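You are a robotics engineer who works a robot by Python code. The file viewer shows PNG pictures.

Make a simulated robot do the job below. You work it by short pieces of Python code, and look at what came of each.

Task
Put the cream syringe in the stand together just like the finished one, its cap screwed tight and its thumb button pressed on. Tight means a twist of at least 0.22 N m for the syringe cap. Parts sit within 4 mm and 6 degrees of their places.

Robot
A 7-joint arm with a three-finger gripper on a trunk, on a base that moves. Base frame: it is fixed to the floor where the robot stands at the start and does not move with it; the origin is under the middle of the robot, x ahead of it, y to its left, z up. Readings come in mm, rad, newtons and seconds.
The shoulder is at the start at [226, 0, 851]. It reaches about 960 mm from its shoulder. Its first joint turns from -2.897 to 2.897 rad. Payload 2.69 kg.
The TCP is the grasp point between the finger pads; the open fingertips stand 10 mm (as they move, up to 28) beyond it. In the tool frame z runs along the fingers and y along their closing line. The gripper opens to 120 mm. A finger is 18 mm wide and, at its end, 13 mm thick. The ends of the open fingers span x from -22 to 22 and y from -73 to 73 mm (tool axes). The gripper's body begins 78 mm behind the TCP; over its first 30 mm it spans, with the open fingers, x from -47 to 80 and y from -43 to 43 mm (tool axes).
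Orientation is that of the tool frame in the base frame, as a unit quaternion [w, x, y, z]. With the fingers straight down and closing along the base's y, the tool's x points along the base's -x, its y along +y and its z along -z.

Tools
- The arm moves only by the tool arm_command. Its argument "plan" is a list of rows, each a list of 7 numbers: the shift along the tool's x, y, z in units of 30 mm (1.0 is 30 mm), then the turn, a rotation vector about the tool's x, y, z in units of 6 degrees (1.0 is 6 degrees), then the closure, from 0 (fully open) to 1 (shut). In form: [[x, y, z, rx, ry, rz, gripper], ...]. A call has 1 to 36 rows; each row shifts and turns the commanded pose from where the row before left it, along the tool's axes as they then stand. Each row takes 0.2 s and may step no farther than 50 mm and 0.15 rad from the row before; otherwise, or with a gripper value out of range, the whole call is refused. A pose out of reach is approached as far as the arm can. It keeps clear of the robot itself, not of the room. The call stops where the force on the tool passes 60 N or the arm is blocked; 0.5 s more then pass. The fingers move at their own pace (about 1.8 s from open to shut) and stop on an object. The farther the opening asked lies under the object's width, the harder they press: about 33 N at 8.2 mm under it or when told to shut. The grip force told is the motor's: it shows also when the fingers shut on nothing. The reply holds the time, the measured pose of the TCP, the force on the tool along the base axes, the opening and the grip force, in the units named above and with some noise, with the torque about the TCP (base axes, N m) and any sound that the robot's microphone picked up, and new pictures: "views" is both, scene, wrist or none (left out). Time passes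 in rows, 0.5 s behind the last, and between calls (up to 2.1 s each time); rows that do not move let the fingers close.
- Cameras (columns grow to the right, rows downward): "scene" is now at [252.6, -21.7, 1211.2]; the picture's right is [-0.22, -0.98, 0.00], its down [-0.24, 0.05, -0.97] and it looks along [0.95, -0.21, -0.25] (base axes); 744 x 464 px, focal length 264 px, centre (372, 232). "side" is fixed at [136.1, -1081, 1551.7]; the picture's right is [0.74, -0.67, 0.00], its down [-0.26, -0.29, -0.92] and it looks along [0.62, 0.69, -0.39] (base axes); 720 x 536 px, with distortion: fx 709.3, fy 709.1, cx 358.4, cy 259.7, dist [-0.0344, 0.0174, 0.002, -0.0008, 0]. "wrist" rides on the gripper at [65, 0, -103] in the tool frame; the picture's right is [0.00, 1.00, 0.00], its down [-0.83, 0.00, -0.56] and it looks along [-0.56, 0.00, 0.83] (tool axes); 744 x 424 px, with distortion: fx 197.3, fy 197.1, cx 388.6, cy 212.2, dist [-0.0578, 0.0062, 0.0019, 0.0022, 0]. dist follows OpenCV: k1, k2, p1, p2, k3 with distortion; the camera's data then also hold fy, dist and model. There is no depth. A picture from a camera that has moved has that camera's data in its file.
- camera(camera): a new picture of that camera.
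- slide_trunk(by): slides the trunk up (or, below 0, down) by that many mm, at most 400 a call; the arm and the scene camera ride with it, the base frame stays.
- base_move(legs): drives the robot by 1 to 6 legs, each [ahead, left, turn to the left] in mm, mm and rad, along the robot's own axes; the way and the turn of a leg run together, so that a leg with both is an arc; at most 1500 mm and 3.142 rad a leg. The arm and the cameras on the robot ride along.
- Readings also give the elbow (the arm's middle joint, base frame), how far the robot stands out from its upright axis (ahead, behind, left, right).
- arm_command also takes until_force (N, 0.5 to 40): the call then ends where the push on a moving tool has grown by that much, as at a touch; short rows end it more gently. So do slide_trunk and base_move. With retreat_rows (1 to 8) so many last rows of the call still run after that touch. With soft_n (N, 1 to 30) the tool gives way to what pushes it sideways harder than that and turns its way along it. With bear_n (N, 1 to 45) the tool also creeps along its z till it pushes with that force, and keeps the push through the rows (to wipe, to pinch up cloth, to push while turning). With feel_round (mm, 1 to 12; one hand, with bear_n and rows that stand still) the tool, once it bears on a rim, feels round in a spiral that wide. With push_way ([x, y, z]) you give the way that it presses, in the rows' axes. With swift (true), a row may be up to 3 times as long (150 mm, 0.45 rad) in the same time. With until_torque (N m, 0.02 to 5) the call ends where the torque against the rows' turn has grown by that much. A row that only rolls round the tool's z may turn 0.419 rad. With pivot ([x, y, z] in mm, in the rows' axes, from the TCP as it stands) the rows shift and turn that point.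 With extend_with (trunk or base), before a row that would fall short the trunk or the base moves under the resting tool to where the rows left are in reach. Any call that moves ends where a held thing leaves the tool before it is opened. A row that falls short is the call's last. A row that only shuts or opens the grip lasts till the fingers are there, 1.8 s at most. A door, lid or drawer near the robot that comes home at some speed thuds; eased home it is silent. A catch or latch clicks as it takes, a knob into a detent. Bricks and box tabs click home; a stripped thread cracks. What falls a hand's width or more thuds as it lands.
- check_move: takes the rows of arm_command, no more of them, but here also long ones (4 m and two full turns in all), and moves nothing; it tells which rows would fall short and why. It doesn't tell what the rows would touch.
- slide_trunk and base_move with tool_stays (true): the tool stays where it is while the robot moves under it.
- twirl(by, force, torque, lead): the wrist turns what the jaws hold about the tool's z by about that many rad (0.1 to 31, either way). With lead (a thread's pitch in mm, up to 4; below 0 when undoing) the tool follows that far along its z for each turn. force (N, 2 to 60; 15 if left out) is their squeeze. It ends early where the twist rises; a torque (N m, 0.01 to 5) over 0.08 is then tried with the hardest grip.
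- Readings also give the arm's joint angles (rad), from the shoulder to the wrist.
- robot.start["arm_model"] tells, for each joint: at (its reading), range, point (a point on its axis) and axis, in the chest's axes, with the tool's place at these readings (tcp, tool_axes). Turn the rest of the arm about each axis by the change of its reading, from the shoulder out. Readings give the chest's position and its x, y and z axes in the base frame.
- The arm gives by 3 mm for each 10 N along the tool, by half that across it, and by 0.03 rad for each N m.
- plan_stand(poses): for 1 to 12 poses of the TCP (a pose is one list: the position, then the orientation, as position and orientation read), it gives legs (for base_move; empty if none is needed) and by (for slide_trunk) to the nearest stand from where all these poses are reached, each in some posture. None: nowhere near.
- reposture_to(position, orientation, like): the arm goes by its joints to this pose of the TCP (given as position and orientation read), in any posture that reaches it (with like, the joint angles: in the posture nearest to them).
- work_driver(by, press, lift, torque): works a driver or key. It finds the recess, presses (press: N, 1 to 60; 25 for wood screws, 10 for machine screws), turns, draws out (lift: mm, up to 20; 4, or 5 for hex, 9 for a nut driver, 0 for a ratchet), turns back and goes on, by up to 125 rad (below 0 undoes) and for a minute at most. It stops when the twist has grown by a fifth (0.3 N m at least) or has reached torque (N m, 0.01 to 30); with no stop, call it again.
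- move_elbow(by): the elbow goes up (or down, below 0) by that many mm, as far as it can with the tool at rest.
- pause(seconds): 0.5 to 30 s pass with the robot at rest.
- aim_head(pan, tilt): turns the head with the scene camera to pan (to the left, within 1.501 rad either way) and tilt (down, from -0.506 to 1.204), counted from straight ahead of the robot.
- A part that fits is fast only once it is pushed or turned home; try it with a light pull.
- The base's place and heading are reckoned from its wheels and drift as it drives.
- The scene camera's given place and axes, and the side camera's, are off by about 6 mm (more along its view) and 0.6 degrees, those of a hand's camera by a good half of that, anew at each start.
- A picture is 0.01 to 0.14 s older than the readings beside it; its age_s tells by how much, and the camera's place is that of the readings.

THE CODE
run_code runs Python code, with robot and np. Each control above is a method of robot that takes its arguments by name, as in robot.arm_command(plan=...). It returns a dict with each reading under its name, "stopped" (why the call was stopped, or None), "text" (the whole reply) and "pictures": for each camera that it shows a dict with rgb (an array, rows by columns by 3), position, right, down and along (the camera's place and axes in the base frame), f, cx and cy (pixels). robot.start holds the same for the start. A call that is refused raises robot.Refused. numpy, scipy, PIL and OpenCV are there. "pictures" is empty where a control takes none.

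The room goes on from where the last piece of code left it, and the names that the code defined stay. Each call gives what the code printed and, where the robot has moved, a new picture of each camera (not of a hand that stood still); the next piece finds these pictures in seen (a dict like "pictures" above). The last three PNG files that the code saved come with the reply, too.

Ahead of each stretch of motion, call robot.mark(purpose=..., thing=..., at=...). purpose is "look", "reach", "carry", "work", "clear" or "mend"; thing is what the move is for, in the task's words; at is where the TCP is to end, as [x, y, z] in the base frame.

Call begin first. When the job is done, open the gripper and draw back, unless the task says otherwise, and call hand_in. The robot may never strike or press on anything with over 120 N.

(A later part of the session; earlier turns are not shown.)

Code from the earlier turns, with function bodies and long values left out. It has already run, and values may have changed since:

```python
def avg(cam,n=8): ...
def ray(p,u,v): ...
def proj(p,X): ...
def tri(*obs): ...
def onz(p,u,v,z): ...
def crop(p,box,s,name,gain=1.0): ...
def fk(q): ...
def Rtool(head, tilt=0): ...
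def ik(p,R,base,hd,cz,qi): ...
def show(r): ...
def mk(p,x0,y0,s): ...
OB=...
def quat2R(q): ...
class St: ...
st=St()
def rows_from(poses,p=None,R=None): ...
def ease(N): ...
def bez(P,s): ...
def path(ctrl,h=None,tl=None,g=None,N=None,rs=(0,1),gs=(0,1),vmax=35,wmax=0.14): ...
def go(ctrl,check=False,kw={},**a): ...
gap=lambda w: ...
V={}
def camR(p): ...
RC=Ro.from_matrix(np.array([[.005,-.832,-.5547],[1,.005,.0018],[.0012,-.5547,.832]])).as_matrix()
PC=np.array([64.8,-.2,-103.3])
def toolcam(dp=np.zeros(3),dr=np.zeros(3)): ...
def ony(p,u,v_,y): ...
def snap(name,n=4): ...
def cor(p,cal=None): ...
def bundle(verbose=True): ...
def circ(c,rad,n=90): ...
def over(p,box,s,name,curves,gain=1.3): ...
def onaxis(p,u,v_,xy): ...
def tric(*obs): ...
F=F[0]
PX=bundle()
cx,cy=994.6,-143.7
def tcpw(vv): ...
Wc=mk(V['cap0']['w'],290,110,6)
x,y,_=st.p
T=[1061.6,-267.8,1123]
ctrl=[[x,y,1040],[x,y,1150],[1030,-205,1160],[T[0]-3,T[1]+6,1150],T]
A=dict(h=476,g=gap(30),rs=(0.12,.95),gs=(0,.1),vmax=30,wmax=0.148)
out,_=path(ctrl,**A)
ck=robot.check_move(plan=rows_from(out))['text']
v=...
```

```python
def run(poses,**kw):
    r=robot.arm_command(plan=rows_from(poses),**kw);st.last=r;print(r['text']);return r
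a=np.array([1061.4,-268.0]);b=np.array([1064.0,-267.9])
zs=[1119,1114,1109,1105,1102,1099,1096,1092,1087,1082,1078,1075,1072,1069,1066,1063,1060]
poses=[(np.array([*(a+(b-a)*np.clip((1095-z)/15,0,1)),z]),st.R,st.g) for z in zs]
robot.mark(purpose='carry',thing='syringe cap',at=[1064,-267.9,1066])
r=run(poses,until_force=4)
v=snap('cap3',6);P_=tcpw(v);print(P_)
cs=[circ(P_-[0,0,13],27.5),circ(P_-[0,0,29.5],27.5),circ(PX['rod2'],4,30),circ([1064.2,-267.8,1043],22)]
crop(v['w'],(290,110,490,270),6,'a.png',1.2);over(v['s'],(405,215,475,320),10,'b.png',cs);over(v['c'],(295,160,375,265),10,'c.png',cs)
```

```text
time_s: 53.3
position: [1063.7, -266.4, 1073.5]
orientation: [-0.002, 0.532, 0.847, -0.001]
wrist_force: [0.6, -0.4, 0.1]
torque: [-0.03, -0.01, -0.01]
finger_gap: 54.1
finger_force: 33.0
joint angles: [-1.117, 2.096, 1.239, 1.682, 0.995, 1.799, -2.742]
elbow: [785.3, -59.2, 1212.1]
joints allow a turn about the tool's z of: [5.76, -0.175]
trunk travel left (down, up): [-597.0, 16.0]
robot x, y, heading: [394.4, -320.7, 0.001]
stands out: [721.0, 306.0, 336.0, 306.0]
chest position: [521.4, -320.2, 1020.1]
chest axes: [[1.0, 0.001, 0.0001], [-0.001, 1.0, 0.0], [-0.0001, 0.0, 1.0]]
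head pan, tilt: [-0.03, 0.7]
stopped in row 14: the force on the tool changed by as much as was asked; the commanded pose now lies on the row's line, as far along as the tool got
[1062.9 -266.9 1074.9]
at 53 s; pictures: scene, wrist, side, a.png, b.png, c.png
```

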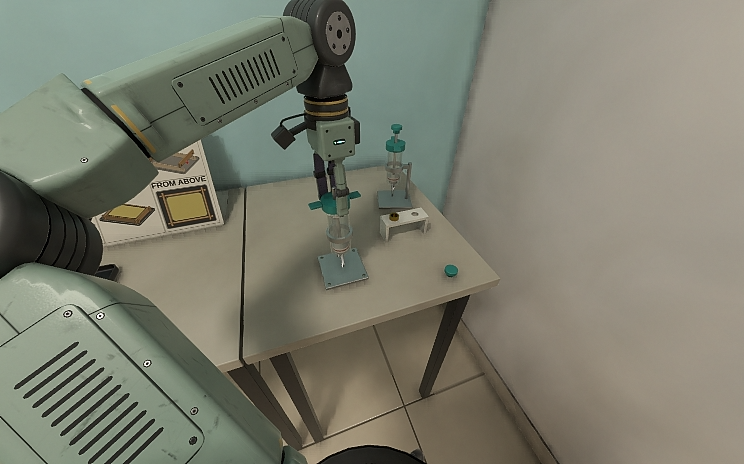

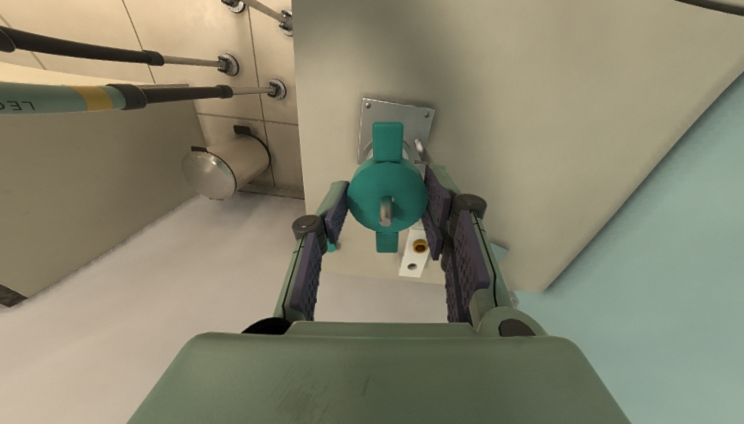

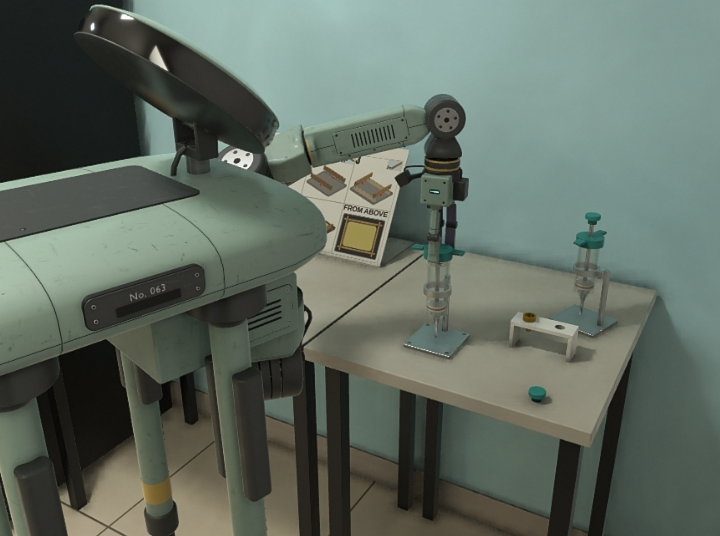

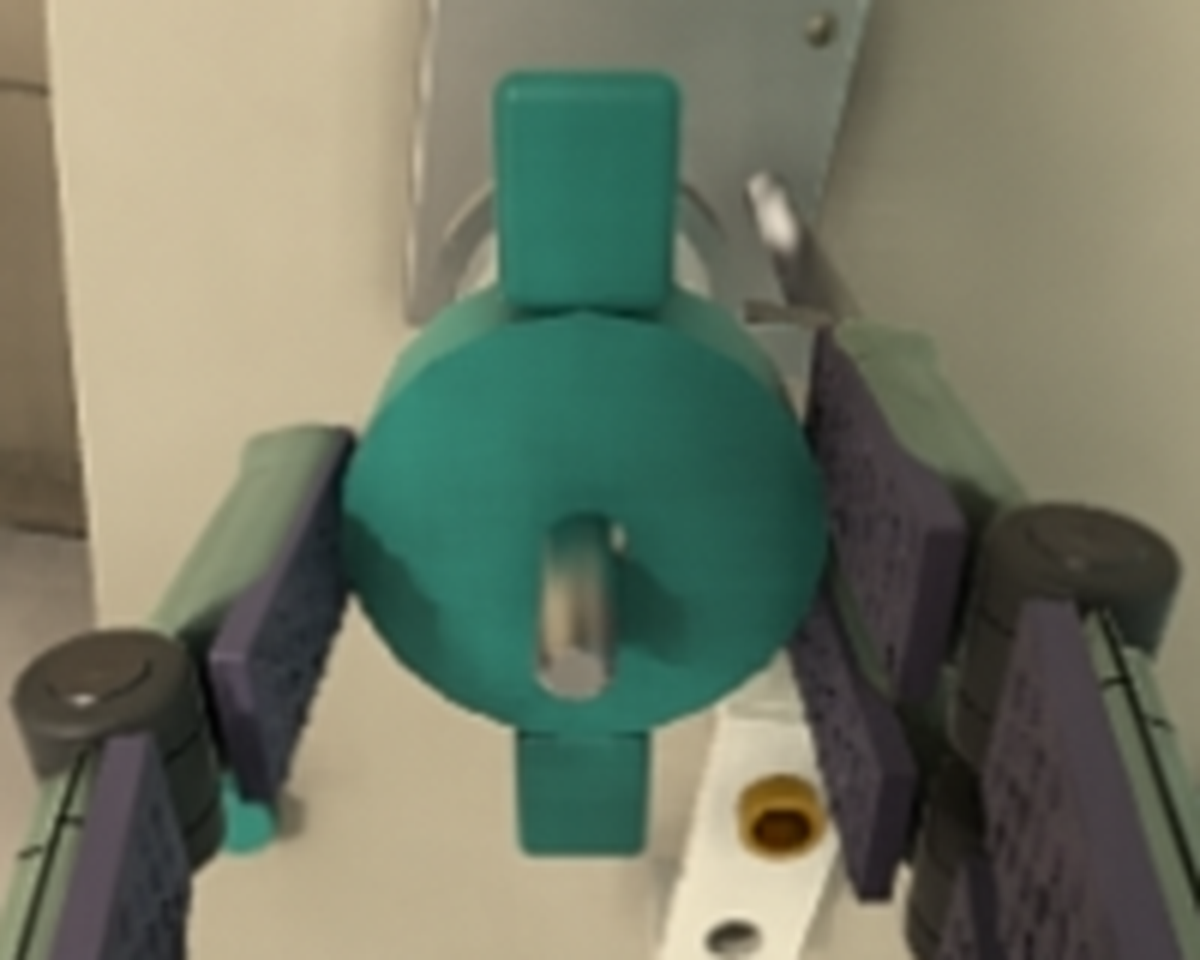

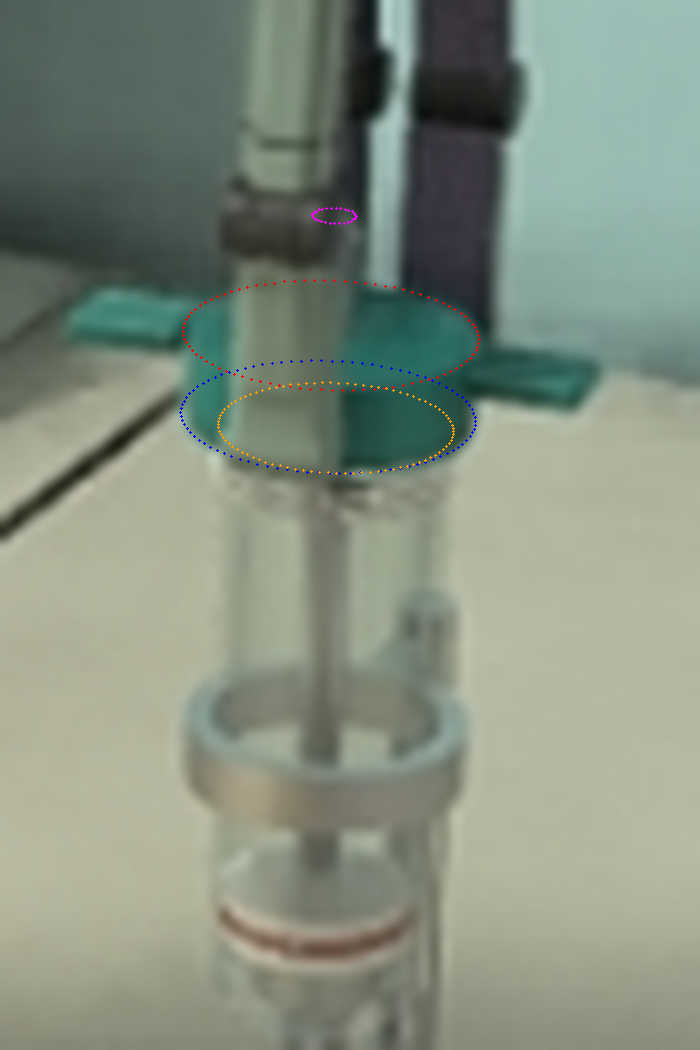

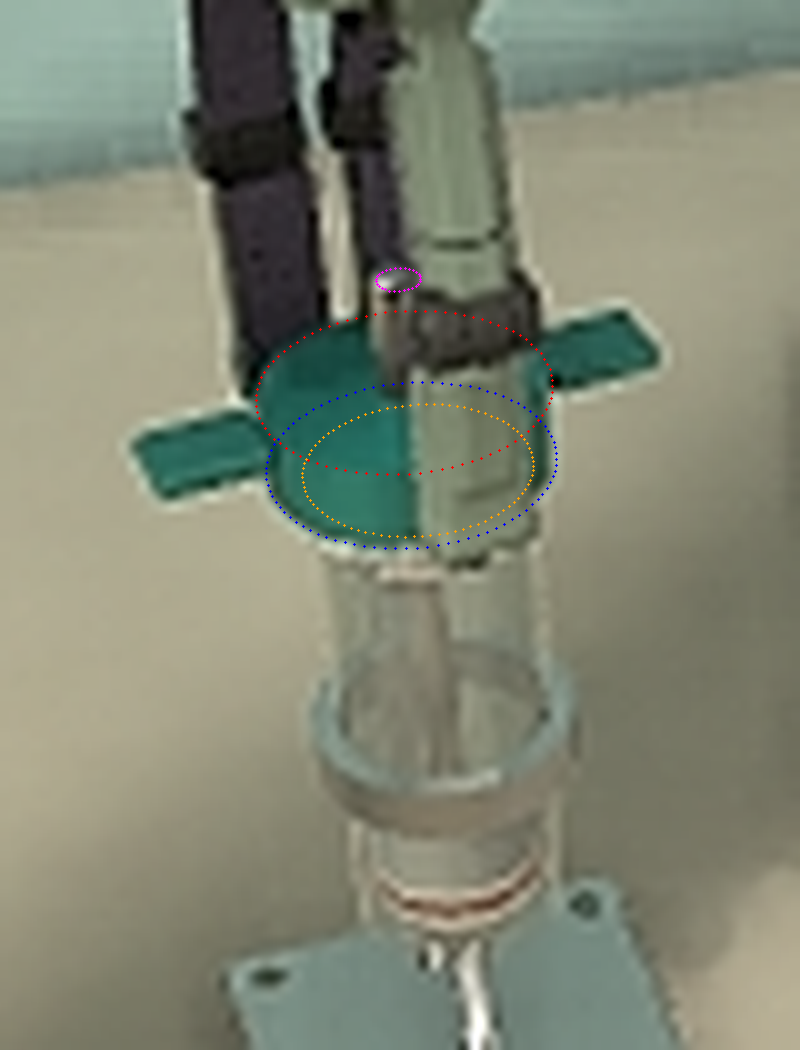

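```python
st.p=np.array([1064.0,-267.9,1074.5]);b=np.array([1065.2,-269.0])
poses=[(np.array([*b,z]),st.R,st.g) for z in [1074.5,1073.5,1072,1070,1068,1066,1064,1062,1060]]
r=run(poses,until_force=5)
def capview(name):
    global v
    v=snap(name,6);P_=tcpw(v);print(P_)
    cs=[circ(P_-[0,0,13],27.5),circ(P_-[0,0,29.5],27.5),circ([1064.4,-267.8,1025],22)]
    crop(v['w'],(290,110,490,270),5,'a.png',1.2);over(v['s'],(405,215,475,320),9,'b.png',cs);over(v['c'],(295,160,375,265),9,'c.png',cs)
capview('cap4')
```

```text
time_s: 54.6
position: [1065.5, -269.2, 1074.3]
orientation: [-0.002, 0.532, 0.847, -0.001]
wrist_force: [-0.4, 0.1, 0.8]
torque: [-0.03, 0.05, 0.0]
finger_gap: 54.1
finger_force: 32.3
joint angles: [-1.11, 2.098, 1.243, 1.679, 0.995, 1.798, -2.742]
elbow: [786.4, -61.3, 1211.4]
joints allow a turn about the tool's z of: [5.76, -0.175]
trunk travel left (down, up): [-597.0, 16.0]
robot x, y, heading: [394.4, -320.7, 0.001]
stands out: [722.0, 306.0, 335.0, 306.0]
chest position: [521.4, -320.2, 1020.1]
chest axes: [[1.0, 0.001, 0.0001], [-0.001, 1.0, 0.0], [-0.0001, 0.0, 1.0]]
head pan, tilt: [-0.03, 0.7]
stopped in row 4: the force on the tool changed by as much as was asked; the commanded pose now lies on the row's line, as far along as the tool got
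[1064.5 -270.  1074.2]
at 55 s; pictures: scene, wrist, side, a.png, b.png, c.png
```

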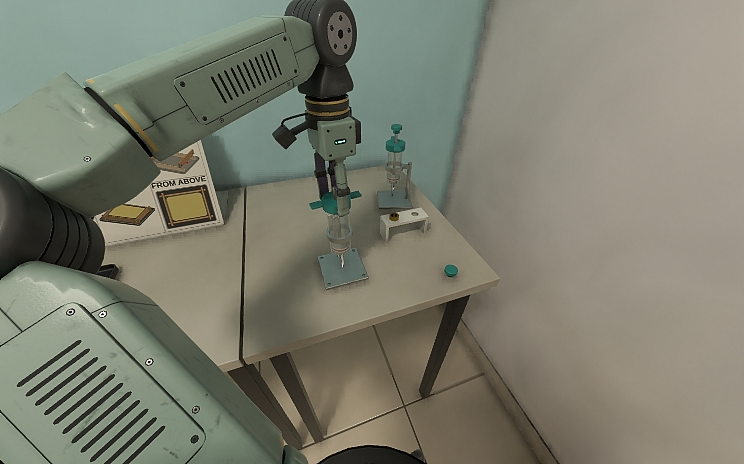

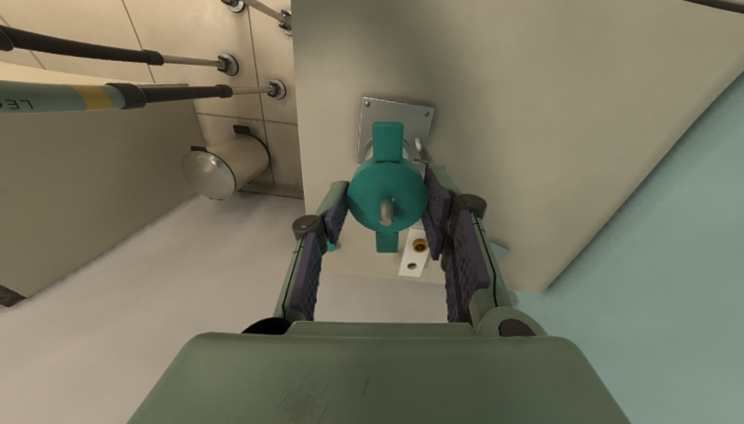

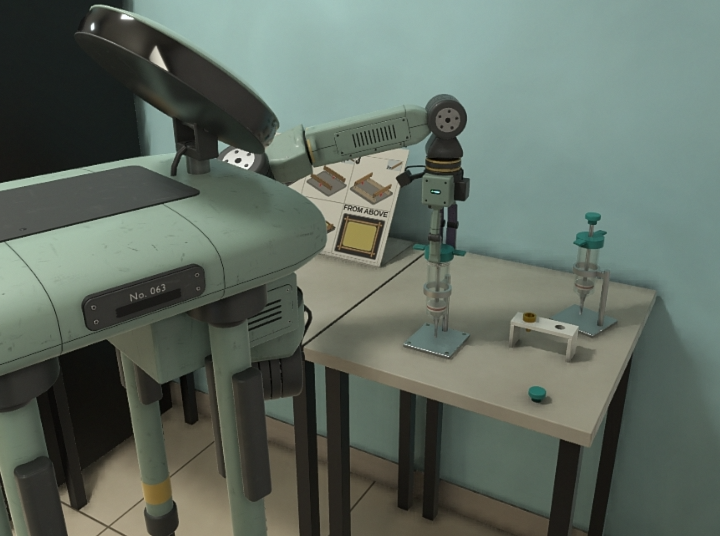

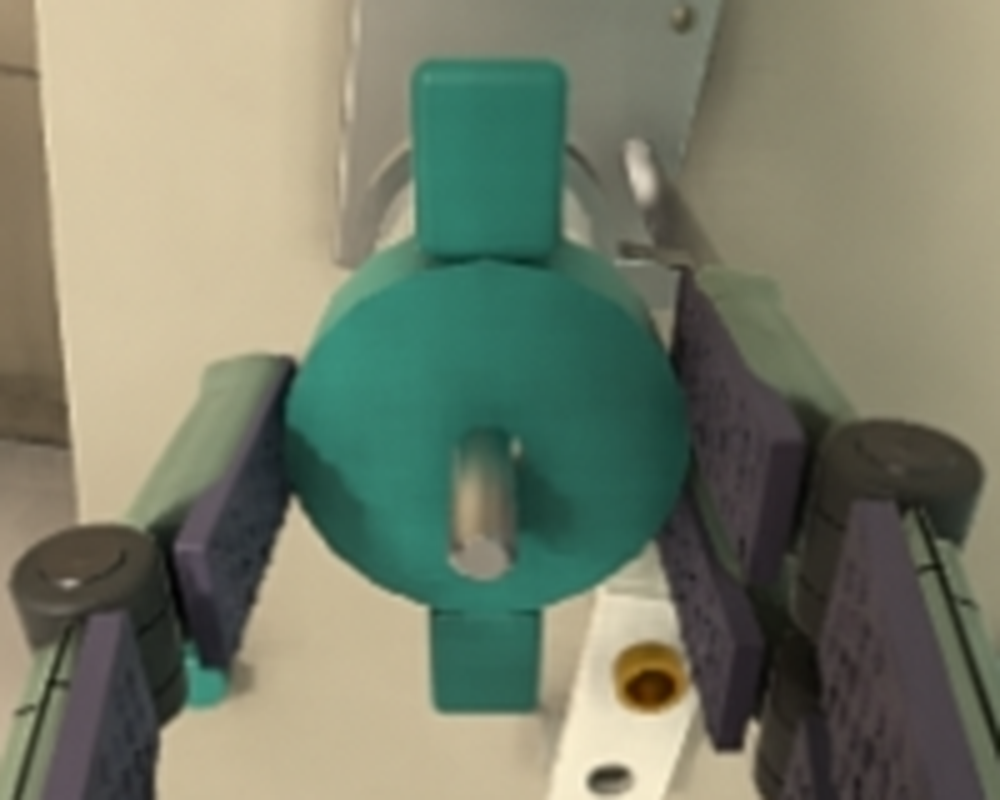

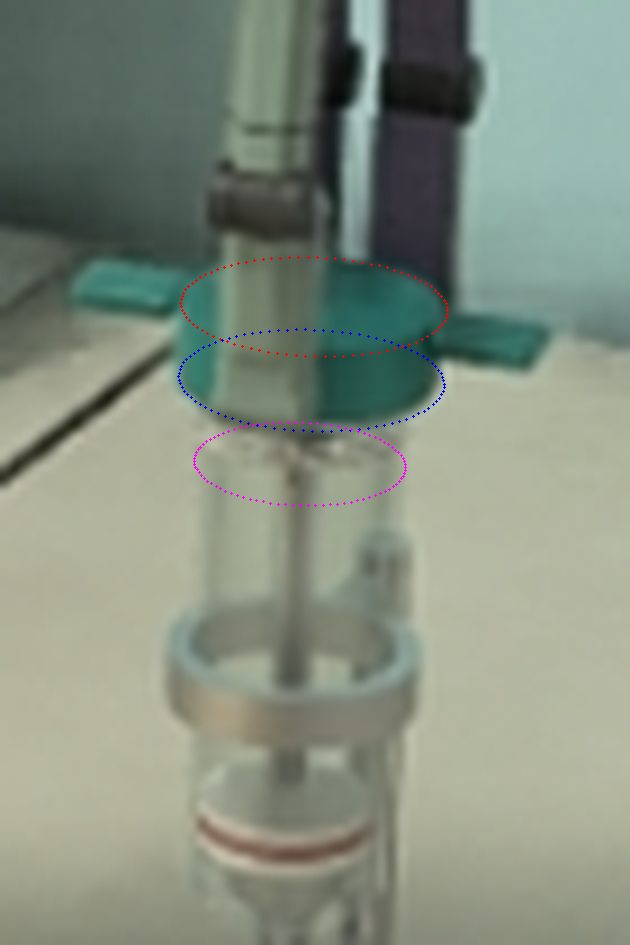

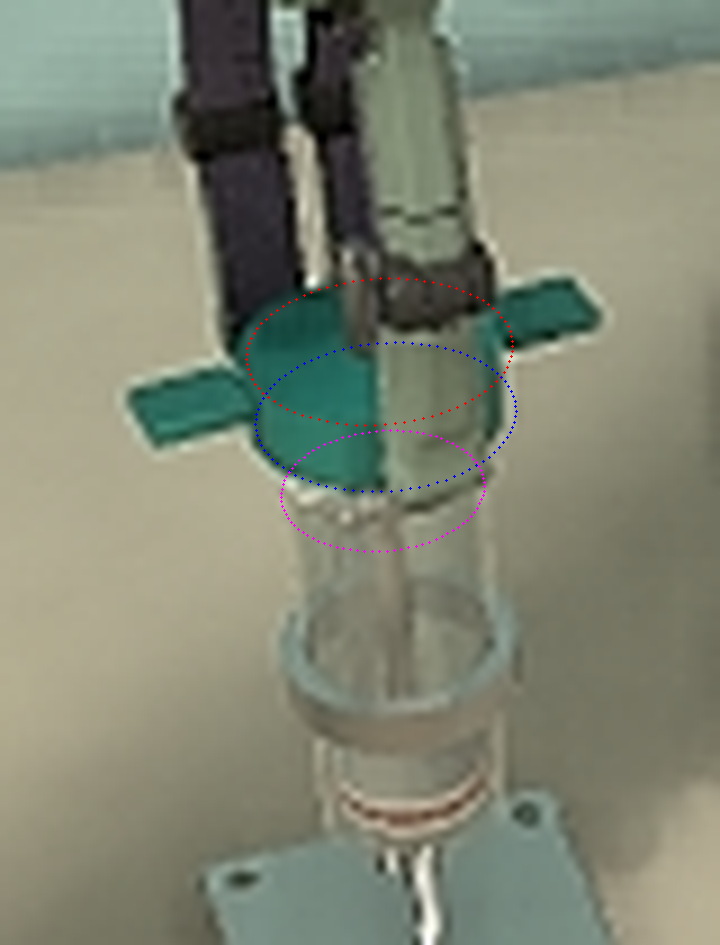

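```python
P_=tcpw(v)
over(v['w'],(345,90,445,170),13,'a.png',[circ([*P_[:2],980.8],27),circ([*P_[:2],980.8],22),circ([*P_[:2],970.8],27)],1.2)
sA=avg('side',16);sA['cam']='s';cA=avg('scene',16);cA['cam']='c'
Bx=[1064.4,-267.8]
over(sA,(408,235,470,305),14,'b.png',[circ([*Bx,1061.3],27.5),circ([*Bx,1045],27.5),circ([*Bx,980.8],27)],1.6)
over(sA,(560,205,622,295),12,'c.png',[circ([*F[:2],1048.5],27.5),circ([*F[:2],1032.2],27.5),circ([*F[:2],979.2],27)],1.6)
```

```text
at 55 s; pictures: a.png, b.png, c.png
```

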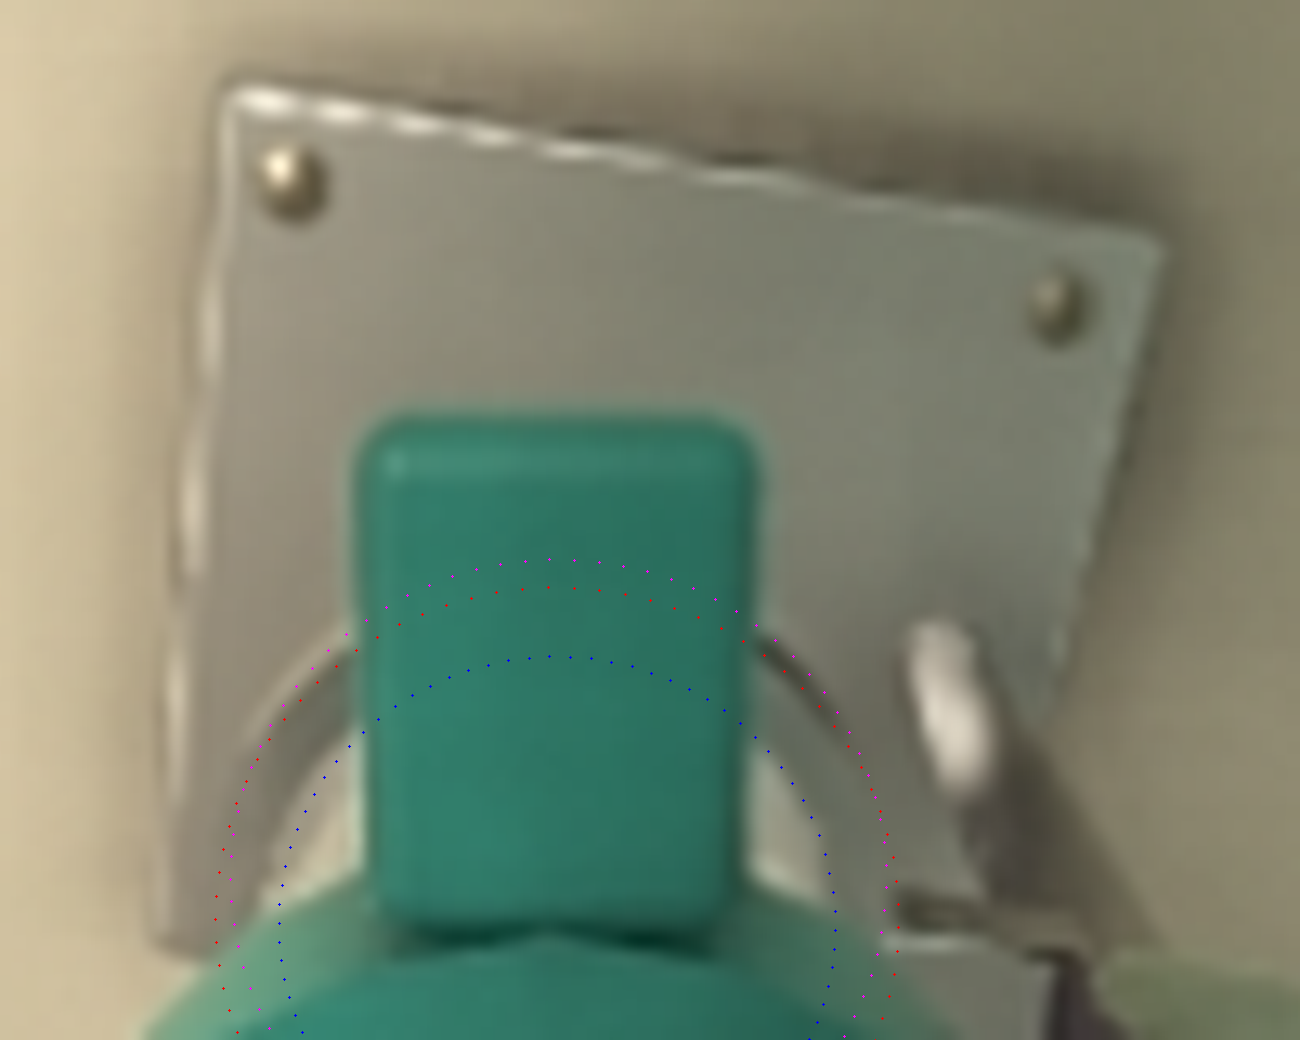

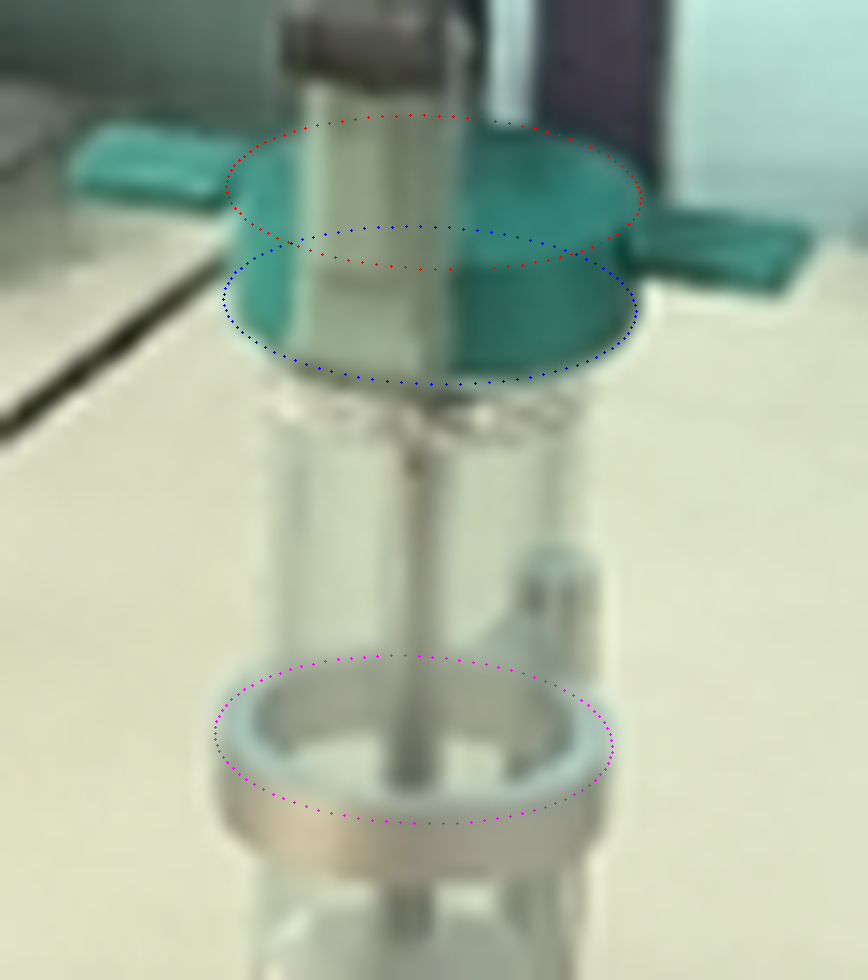

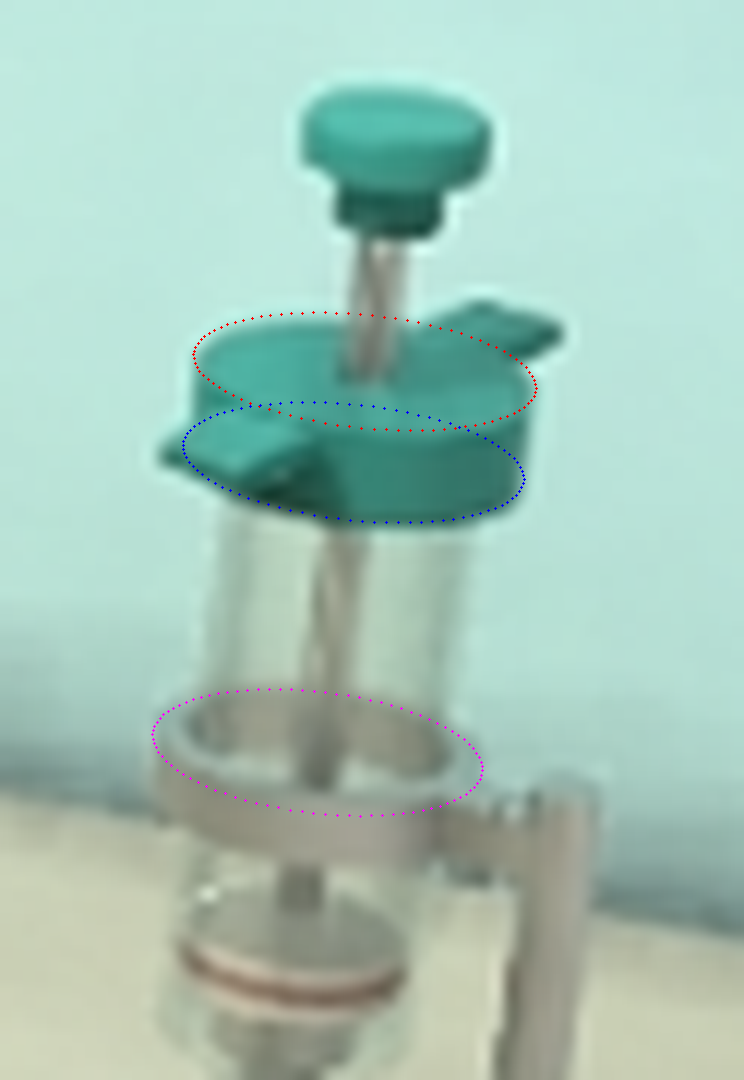

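```python
robot.mark(purpose='work',thing='syringe cap',at=[1064,-268.5,1066])
r=robot.arm_command(plan=[[0,0,0,0,0,0,st.g]]*4,bear_n=8,feel_round=3);st.last=r;print(r['text'])
capview('cap5')
```

```text
time_s: 60.5
position: [1063.5, -270.1, 1070.0]
orientation: [-0.001, 0.532, 0.847, -0.001]
wrist_force: [-3.2, 0.6, 2.8]
mean force: [0.56, -0.07, 7.12]
torque: [-0.04, -0.01, -0.03]
finger_gap: 54.1
finger_force: 33.0
joint angles: [-1.115, 2.098, 1.248, 1.689, 0.993, 1.785, -2.745]
elbow: [786.5, -61.2, 1211.3]
joints allow a turn about the tool's z of: [5.76, -0.175]
the tool went since the first touch: [-1.1, -0.5, -2.9]
trunk travel left (down, up): [-597.0, 16.0]
robot x, y, heading: [394.5, -320.7, 0.001]
stands out: [721.0, 306.0, 336.0, 306.0]
chest position: [521.2, -320.1, 1020.2]
chest axes: [[1.0, 0.0012, 0.0006], [-0.0012, 1.0, 0.0], [-0.0006, 0.0, 1.0]]
head pan, tilt: [-0.03, 0.7]
stopped in row 4: it sank and bears again, or is held from two sides; the commanded pose is now the measured one
[1065.2 -269.5 1071.2]
at 60 s; pictures: scene, wrist, side, a.png, b.png, c.png
```

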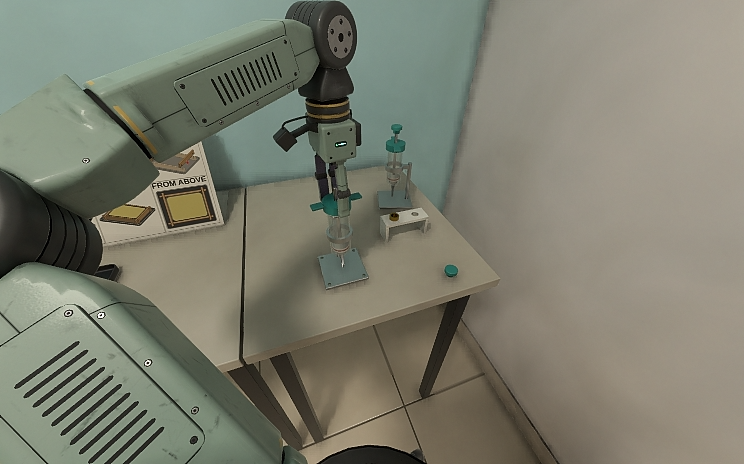

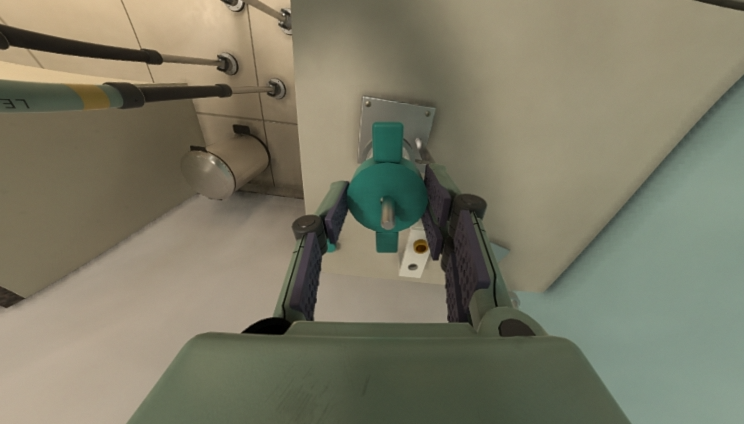

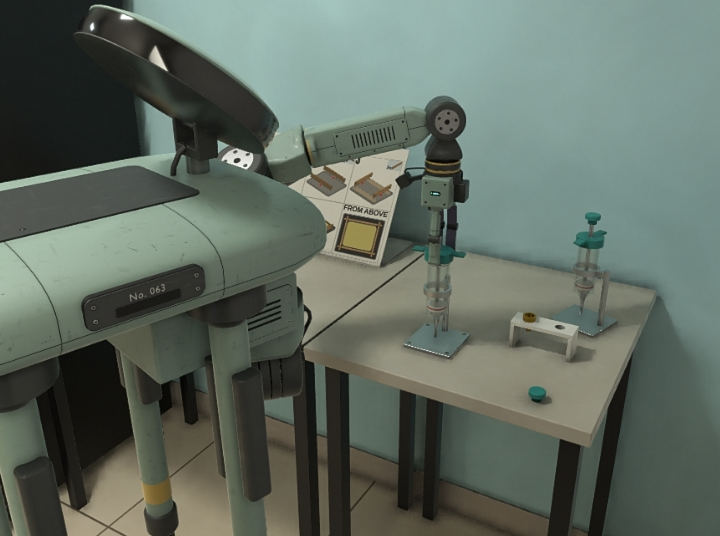

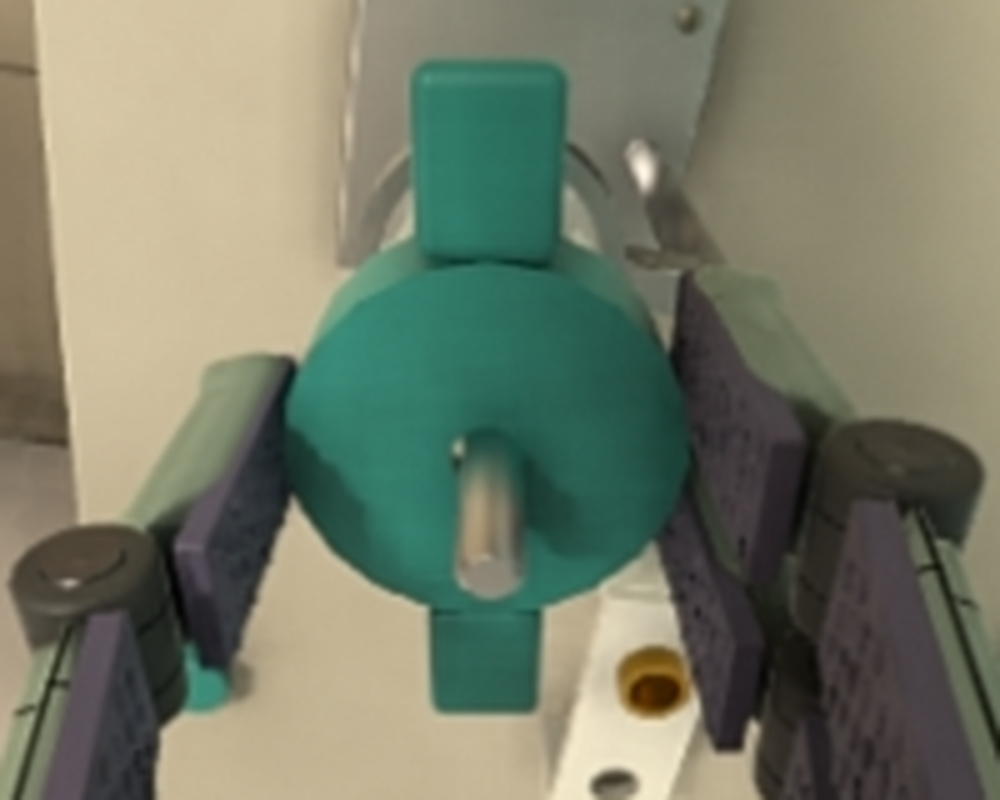

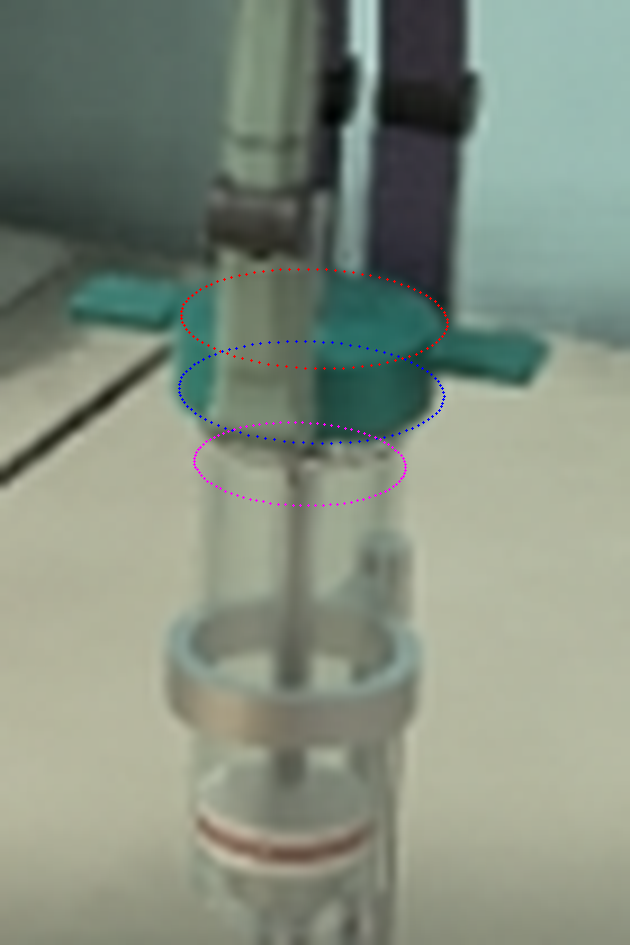

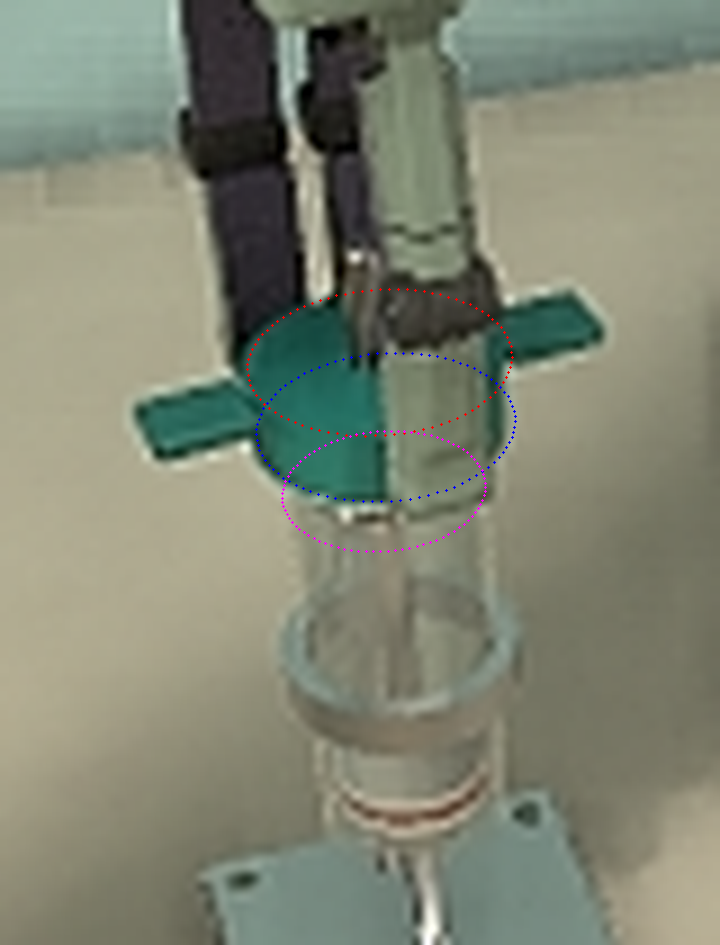

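```python
robot.mark(purpose='work',thing='syringe cap',at=[1064,-269,1066])
u=np.radians(6)
angs=[0.1,0.2]+[0.28]*18+[0.2,0.1];print(sum(angs))
r=robot.arm_command(plan=[[0,0,0,0,0,a/u,st.g] for a in angs],bear_n=6,until_torque=0.3);st.last=r;print(r['text'])
capview('cap6')
```

```text
5.640000000000001
time_s: 65.3
position: [1064.0, -269.6, 1068.3]
orientation: [-0.002, 0.236, 0.972, -0.002]
wrist_force: [-2.8, 0.7, 7.1]
torque: [0.04, 0.07, 0.03]
finger_gap: 54.1
finger_force: 32.9
joint angles: [-0.991, 1.836, 1.049, 1.693, 1.201, 2.033, 2.758]
elbow: [836.9, -52.5, 1133.4]
joints allow a turn about the tool's z of: [0.175, -5.934]
trunk travel left (down, up): [-597.0, 16.0]
robot x, y, heading: [394.4, -320.7, 0.001]
stands out: [722.0, 306.0, 340.0, 306.0]
chest position: [520.1, -321.2, 1019.8]
chest axes: [[1.0, 0.0011, 0.0007], [-0.0011, 1.0, 0.0], [-0.0007, 0.0, 1.0]]
head pan, tilt: [-0.03, 0.7]
[1065.7 -269.1 1070.1]
at 65 s; pictures: scene, wrist, side, a.png, b.png, c.png
```

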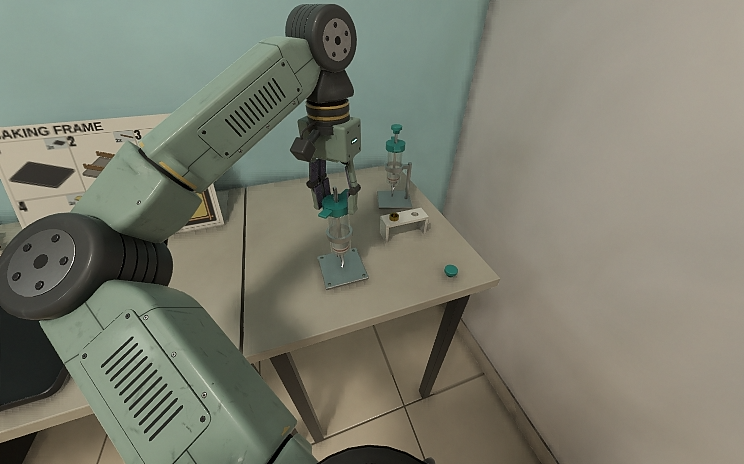

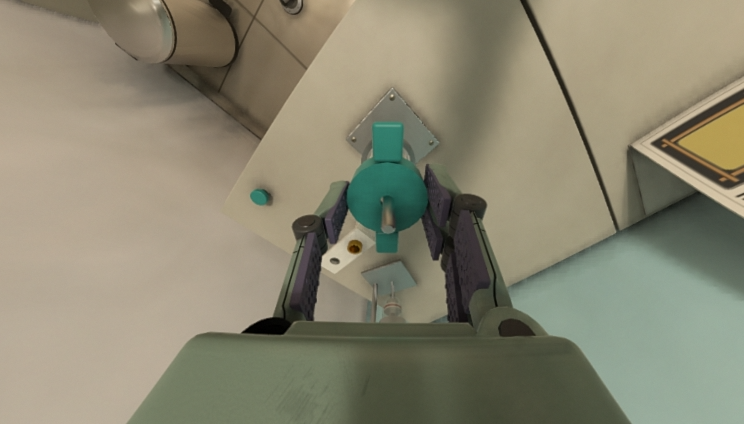

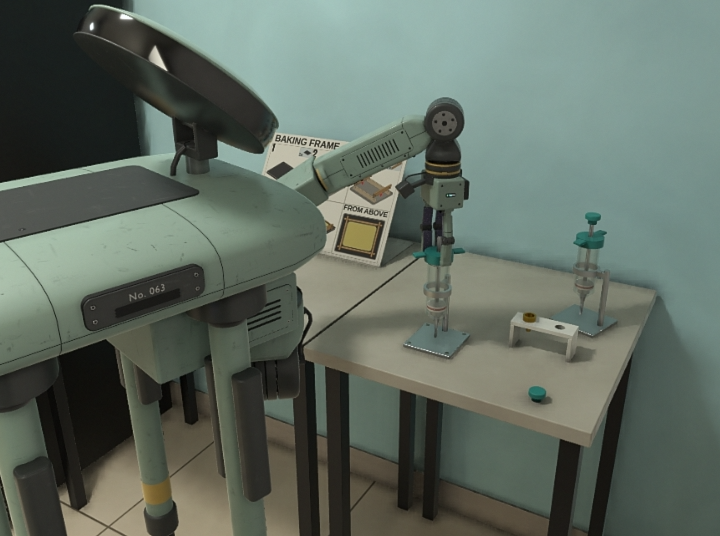

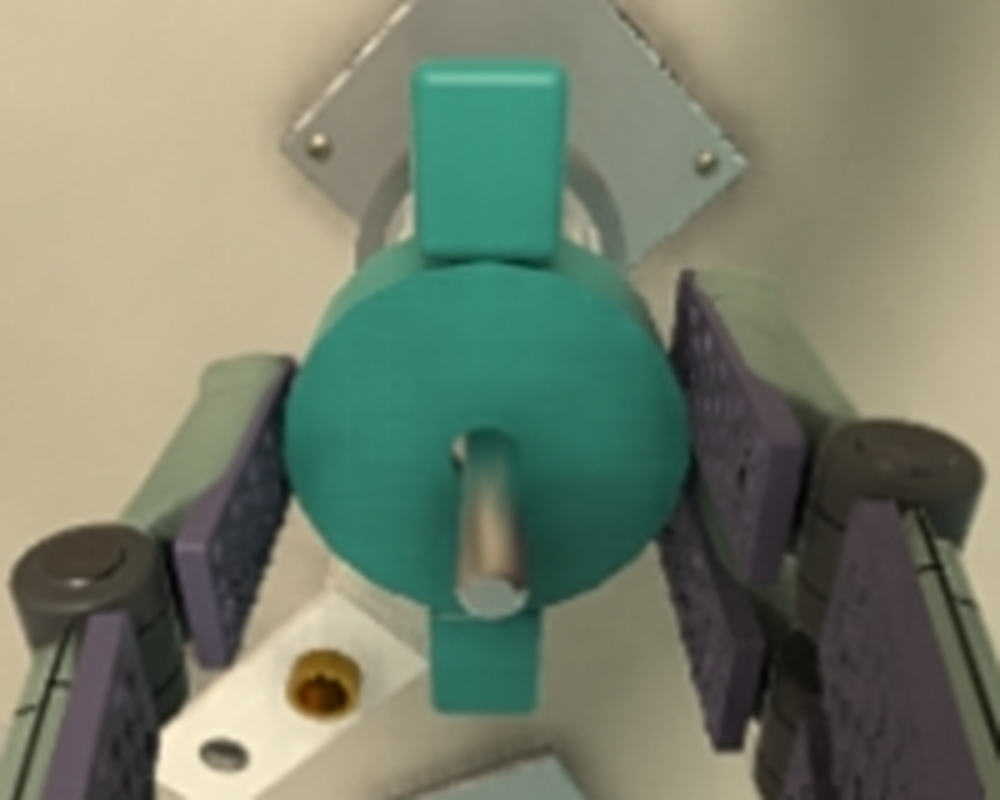

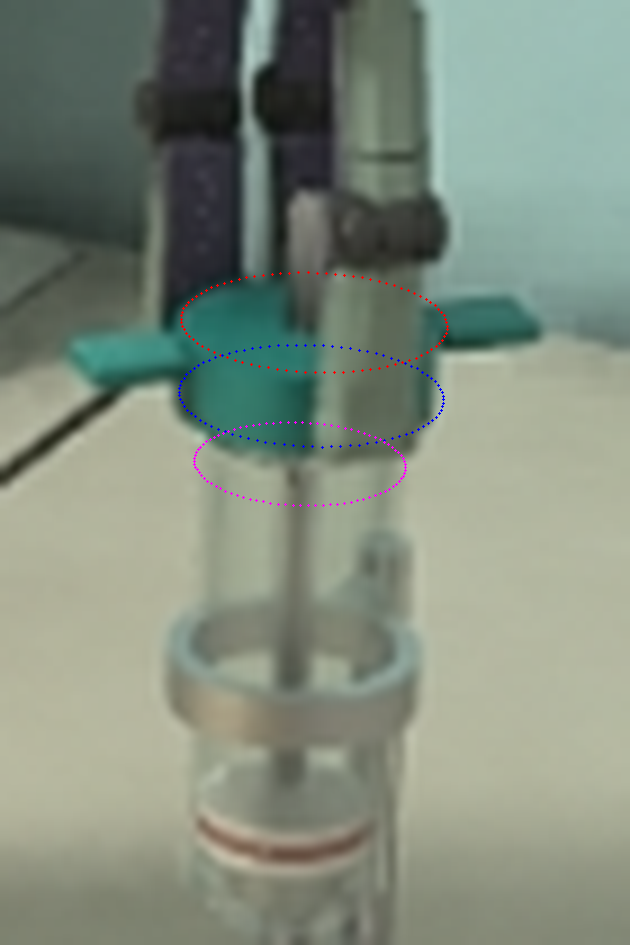

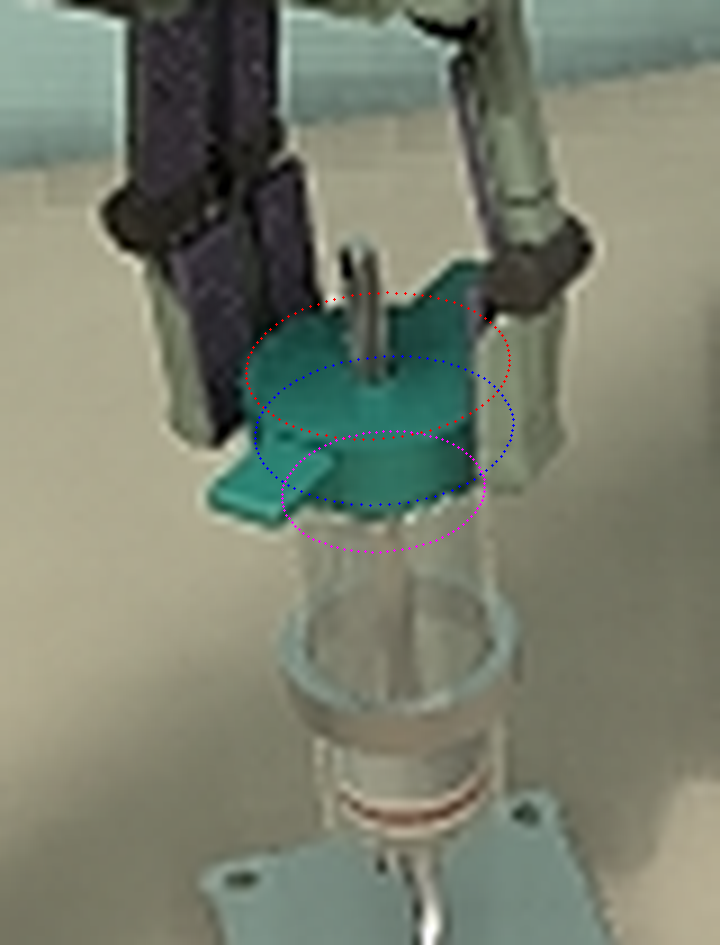

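```python
def windback(tot,lift=19.5,down=18):
    go_=gap(66)
    rows=[[0,0,0,0,0,0,go_],[0,0,-8/30,0,0,-0.03/u,go_],[0,0,-(lift-8)/30,0,0,-0.14/u,go_],[0,0,0,0,0,-0.25/u,go_]]
    rest=tot-0.42-0.25-0.08;k=int(np.ceil(rest/0.41))
    rows+=[[0,0,0,0,0,-rest/k/u,go_]]*k+[[0,0,0,0,0,-0.25/u,go_],[0,0,1/30,0,0,-0.08/u,go_],[0,0,3/30,0,0,0,go_],[0,0,(down-9)/30,0,0,0,go_],[0,0,5/30,0,0,0,go_]]
    return rows
rows=windback(5.78);ck=robot.check_move(plan=rows)['text'];print(ck)
if 'every row is in reach' in ck:
    robot.mark(purpose='work',thing='syringe cap',at=[1064,-269,1068])
    r=robot.arm_command(plan=rows);st.last=r;print(r['text'])
    capview('cap7')
```

```text
every row is in reach
time_s: 70.3
position: [1065.2, -268.4, 1067.2]
orientation: [0.001, 0.472, 0.882, 0.0]
wrist_force: [-0.4, -0.3, -0.5]
torque: [0.0, 0.0, -0.03]
finger_gap: 65.6
finger_force: 0.1
joint angles: [-1.122, 2.105, 1.26, 1.696, 0.99, 1.768, -2.876]
elbow: [785.5, -62.1, 1211.4]
joints allow a turn about the tool's z of: [5.934, -0.175]
trunk travel left (down, up): [-597.0, 16.0]
robot x, y, heading: [394.4, -320.7, 0.001]
stands out: [726.0, 306.0, 336.0, 306.0]
chest position: [521.5, -320.9, 1021.2]
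chest axes: [[1.0, 0.001, 0.0], [-0.001, 1.0, 0.0], [0.0, 0.0, 1.0]]
head pan, tilt: [-0.03, 0.7]
[1063.8 -268.7 1068.3]
at 70 s; pictures: scene, wrist, side, a.png, b.png, c.png
```

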